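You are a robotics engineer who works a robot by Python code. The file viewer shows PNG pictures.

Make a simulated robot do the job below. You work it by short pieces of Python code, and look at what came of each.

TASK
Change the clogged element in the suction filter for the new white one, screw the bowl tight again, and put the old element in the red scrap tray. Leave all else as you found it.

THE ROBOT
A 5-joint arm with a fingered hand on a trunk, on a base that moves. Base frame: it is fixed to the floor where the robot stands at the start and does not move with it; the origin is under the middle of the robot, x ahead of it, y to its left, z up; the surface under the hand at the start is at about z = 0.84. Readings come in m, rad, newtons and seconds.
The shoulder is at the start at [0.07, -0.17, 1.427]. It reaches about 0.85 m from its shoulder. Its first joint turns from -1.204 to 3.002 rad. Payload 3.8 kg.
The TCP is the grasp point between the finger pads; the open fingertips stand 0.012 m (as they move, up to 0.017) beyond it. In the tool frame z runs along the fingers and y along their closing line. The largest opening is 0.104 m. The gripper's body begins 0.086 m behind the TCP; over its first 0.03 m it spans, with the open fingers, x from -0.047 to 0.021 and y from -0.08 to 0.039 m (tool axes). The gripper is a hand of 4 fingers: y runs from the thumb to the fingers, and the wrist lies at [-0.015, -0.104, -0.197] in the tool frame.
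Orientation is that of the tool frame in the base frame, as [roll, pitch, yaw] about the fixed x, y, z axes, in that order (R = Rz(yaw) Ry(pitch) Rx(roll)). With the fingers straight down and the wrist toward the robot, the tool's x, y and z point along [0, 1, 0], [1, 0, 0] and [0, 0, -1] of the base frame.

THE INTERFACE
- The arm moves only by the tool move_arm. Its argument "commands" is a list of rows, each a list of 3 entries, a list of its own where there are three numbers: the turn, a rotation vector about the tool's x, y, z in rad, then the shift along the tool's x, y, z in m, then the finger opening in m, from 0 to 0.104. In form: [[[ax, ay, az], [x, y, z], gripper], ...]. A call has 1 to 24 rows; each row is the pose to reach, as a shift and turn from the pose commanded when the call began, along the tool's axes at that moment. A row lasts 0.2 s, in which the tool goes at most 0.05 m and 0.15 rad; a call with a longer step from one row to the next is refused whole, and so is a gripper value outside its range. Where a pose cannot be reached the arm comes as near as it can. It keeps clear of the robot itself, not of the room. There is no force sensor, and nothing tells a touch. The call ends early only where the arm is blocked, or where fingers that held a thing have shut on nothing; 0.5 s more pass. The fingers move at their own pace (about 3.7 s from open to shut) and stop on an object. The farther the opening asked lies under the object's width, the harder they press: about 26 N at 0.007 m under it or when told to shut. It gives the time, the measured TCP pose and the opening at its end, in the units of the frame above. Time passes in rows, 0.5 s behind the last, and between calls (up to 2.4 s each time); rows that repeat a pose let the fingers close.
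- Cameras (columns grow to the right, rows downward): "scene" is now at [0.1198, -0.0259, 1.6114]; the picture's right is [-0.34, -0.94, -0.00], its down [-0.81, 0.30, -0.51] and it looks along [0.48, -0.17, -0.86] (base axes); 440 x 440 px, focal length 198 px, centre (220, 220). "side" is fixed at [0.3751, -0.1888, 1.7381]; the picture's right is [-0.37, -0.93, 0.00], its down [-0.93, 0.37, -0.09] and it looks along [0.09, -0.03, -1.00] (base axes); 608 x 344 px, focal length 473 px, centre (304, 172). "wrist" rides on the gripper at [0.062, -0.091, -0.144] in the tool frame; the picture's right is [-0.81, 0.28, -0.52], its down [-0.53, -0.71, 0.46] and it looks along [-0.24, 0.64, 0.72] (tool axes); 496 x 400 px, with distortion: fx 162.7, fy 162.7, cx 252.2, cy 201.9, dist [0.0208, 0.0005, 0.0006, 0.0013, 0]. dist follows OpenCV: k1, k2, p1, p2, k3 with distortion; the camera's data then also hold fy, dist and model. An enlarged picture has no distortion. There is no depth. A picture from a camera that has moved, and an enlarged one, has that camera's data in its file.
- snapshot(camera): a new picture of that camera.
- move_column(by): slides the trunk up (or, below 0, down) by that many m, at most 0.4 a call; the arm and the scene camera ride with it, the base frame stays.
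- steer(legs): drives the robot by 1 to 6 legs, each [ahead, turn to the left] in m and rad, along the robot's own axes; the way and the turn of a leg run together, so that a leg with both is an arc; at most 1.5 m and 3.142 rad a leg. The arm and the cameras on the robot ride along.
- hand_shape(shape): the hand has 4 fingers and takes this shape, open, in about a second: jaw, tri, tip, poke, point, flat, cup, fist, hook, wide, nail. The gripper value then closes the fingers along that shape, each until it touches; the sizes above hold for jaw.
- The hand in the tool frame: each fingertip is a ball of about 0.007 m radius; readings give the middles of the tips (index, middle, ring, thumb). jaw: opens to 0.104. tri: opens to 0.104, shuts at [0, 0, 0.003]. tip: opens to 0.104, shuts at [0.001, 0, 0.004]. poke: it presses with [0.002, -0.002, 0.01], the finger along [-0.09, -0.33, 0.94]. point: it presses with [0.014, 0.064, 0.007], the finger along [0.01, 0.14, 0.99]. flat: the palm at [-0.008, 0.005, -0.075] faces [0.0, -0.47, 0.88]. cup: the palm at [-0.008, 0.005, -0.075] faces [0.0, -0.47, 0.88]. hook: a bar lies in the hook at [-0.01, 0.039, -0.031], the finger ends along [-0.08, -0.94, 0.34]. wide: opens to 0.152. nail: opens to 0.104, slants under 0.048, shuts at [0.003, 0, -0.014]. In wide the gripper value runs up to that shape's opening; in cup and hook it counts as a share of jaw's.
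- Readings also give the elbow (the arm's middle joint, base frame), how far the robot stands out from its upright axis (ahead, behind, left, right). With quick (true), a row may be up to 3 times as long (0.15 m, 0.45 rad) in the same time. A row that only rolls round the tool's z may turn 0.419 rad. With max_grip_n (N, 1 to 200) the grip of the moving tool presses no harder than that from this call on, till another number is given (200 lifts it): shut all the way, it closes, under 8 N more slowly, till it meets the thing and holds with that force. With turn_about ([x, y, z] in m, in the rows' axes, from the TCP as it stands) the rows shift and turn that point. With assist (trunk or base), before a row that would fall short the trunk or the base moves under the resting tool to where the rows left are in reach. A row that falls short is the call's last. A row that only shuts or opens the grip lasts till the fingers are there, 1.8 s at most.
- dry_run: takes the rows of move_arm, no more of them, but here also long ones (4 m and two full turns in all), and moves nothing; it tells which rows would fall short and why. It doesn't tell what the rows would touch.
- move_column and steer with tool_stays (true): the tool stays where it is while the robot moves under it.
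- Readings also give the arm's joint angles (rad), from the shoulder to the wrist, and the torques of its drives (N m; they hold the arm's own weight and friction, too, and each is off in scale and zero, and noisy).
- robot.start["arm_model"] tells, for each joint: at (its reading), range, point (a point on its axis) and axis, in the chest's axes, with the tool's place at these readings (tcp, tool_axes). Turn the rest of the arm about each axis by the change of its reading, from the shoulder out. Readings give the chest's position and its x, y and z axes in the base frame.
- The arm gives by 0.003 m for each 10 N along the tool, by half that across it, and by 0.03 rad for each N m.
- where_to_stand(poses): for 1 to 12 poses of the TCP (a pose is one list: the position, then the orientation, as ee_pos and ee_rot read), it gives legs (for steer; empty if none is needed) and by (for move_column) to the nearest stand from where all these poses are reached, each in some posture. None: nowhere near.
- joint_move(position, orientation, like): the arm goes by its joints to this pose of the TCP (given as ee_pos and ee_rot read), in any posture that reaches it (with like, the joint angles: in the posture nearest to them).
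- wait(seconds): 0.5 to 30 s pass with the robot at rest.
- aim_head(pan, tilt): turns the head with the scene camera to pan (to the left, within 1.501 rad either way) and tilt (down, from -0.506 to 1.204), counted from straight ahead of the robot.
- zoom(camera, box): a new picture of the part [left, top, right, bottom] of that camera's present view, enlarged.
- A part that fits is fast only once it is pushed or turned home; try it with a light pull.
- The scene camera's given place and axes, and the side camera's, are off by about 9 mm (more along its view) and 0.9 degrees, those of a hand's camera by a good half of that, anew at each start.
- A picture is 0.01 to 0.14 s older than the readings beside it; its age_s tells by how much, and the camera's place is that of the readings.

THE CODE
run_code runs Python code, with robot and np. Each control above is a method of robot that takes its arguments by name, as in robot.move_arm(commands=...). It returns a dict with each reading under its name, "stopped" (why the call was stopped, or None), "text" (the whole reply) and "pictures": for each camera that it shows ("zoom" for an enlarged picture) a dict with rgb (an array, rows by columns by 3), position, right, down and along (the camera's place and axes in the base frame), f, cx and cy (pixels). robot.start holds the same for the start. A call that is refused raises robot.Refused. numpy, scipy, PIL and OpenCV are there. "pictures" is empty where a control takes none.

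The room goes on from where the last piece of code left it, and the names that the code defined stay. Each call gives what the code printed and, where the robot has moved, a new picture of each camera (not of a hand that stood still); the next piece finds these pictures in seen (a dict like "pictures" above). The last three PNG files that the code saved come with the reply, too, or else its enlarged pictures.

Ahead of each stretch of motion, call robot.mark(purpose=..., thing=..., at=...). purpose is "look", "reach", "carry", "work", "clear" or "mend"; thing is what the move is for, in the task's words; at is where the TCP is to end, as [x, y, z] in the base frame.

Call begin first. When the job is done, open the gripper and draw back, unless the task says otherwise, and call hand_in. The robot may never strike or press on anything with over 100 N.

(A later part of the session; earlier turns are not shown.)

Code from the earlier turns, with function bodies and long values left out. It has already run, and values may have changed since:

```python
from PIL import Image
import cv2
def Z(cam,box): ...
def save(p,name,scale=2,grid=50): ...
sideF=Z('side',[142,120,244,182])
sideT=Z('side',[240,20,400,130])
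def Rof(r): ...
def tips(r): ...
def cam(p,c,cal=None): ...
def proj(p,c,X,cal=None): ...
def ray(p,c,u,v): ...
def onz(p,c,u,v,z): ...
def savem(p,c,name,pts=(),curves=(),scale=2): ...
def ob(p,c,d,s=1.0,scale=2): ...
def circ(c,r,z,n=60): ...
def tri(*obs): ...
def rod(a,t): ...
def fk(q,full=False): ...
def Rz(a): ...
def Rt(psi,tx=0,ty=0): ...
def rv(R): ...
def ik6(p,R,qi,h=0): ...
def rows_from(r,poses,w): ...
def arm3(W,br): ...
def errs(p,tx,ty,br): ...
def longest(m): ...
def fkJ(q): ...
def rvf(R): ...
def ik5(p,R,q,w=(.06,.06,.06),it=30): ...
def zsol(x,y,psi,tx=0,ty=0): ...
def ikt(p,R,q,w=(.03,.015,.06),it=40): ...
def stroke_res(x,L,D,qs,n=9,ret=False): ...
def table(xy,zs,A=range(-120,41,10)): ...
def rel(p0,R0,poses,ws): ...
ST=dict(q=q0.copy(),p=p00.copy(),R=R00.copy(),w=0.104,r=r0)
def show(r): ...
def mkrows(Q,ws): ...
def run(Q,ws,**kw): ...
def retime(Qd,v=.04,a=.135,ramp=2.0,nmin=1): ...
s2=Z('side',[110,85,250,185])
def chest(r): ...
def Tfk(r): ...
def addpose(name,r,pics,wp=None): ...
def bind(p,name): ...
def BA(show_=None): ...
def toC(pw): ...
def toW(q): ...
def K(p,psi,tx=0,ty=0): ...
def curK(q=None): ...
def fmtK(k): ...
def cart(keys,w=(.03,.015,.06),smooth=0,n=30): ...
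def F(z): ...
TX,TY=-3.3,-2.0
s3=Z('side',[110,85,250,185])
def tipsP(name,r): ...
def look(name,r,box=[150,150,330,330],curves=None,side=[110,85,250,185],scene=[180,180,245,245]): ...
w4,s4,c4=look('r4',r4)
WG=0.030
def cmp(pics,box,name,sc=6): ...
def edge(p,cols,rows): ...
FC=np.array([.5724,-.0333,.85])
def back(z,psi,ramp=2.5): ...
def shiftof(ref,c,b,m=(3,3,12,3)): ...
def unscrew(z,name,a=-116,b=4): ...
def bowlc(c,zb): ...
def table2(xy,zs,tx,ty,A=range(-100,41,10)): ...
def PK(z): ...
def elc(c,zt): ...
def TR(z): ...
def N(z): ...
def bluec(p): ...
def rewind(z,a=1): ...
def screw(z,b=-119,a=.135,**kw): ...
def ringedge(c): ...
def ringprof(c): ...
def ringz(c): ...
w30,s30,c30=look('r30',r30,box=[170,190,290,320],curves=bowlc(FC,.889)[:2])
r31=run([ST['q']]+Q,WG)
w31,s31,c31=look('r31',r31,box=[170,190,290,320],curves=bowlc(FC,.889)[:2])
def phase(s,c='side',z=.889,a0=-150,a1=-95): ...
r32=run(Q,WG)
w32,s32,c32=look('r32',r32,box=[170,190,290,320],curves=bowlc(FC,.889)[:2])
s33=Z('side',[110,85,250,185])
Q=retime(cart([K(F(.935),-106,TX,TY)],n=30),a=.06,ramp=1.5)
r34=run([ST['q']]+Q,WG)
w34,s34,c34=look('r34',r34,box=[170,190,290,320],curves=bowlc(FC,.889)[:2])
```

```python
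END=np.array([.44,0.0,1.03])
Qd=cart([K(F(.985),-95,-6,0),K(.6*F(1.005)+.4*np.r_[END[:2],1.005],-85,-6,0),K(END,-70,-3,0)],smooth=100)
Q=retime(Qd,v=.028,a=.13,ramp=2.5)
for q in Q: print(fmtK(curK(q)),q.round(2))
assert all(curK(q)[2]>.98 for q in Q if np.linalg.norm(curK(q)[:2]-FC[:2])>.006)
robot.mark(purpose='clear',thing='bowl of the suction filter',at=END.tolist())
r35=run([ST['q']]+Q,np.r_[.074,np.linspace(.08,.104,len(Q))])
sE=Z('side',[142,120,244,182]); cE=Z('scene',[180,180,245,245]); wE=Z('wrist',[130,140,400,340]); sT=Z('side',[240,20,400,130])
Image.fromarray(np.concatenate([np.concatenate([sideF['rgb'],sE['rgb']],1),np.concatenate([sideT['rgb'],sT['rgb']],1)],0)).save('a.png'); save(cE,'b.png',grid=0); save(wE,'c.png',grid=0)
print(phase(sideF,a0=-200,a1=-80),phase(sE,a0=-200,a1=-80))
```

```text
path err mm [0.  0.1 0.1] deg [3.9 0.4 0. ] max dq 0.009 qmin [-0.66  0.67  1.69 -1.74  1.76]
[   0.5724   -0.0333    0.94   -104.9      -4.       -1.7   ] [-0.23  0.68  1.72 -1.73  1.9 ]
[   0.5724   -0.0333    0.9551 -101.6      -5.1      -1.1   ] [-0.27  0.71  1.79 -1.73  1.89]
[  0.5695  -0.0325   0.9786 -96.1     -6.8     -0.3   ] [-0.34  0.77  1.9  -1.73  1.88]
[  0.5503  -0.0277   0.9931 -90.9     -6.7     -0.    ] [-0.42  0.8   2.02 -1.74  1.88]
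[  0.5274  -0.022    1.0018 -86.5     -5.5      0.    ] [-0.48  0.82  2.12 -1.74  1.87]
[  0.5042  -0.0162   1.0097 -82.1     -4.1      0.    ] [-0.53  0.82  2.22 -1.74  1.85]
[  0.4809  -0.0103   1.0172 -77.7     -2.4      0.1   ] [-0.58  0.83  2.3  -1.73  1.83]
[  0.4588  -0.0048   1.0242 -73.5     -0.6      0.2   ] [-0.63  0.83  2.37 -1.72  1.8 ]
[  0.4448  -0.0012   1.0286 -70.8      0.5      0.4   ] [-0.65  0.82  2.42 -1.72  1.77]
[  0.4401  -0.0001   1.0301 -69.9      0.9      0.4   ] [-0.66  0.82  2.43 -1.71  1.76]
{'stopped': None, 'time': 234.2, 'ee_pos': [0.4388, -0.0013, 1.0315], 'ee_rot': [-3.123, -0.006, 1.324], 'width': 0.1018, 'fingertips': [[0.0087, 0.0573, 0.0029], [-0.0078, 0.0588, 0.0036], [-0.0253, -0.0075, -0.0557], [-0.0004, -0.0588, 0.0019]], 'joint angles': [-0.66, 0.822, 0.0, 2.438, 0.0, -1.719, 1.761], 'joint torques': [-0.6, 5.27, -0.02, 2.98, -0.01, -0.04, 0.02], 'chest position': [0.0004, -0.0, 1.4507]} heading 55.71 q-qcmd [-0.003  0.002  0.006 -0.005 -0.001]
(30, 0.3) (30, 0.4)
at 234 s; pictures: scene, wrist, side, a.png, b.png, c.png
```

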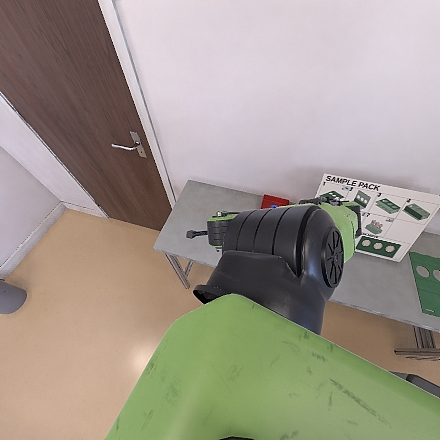

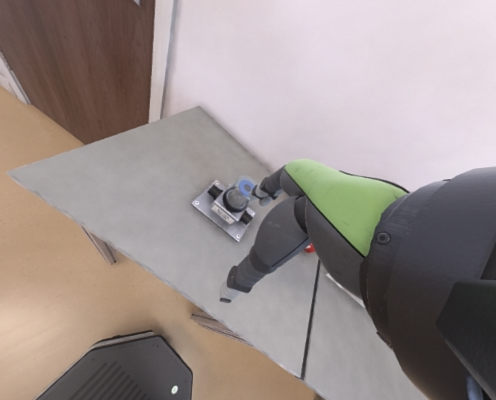

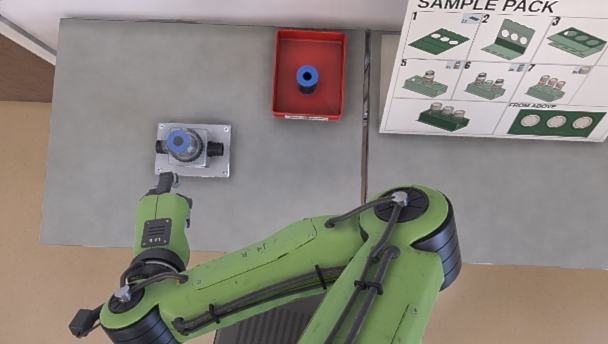

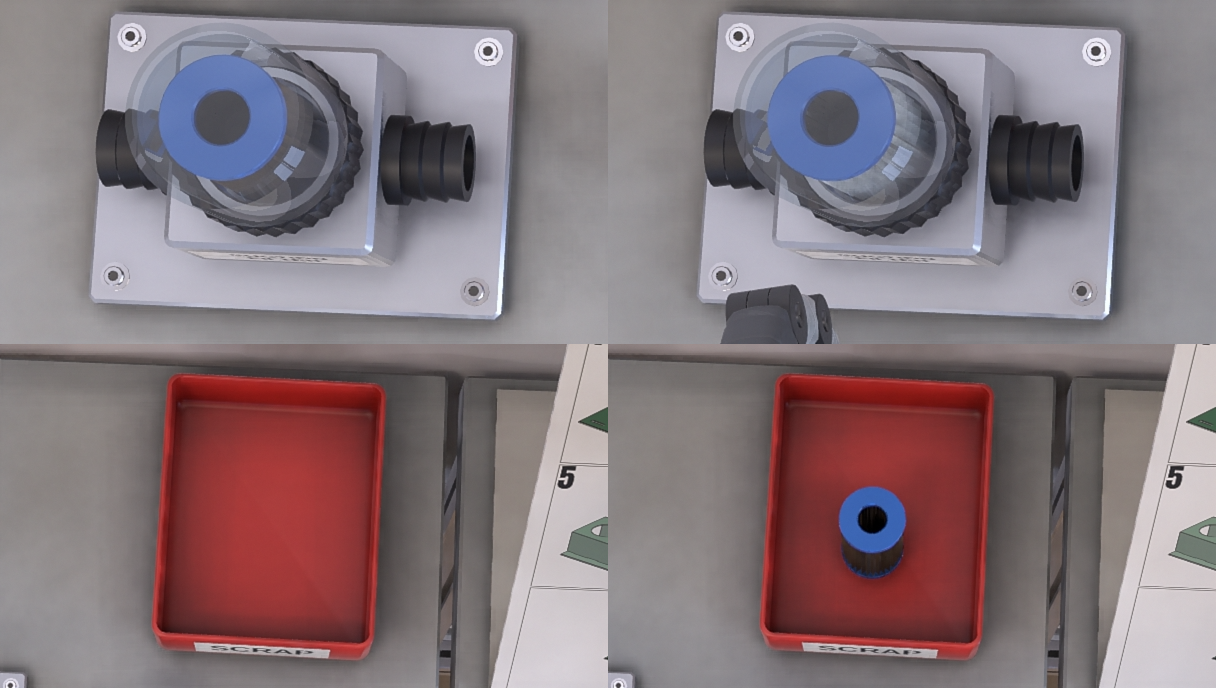

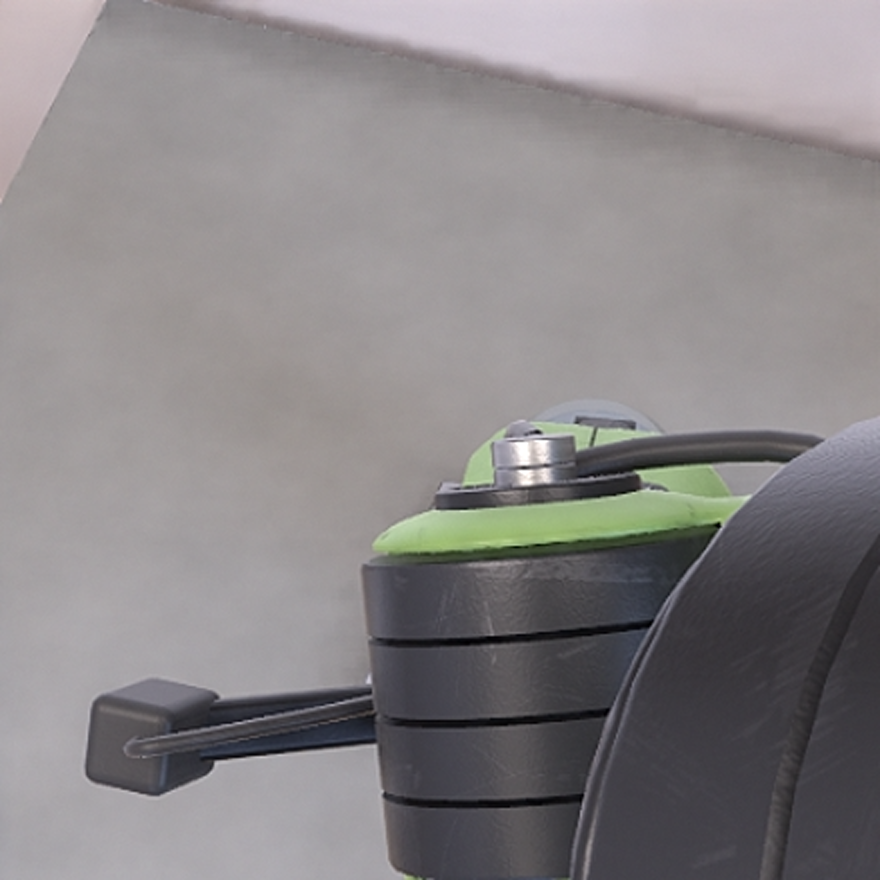

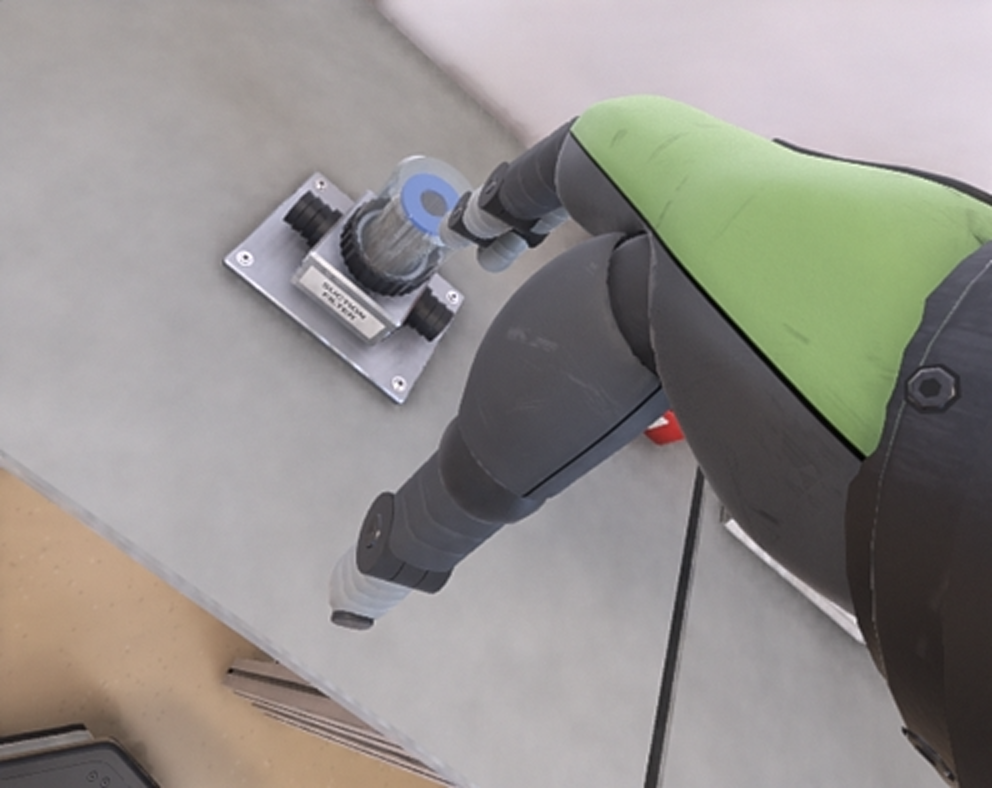

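Request:
hand_in()

```text
Handed in.
```

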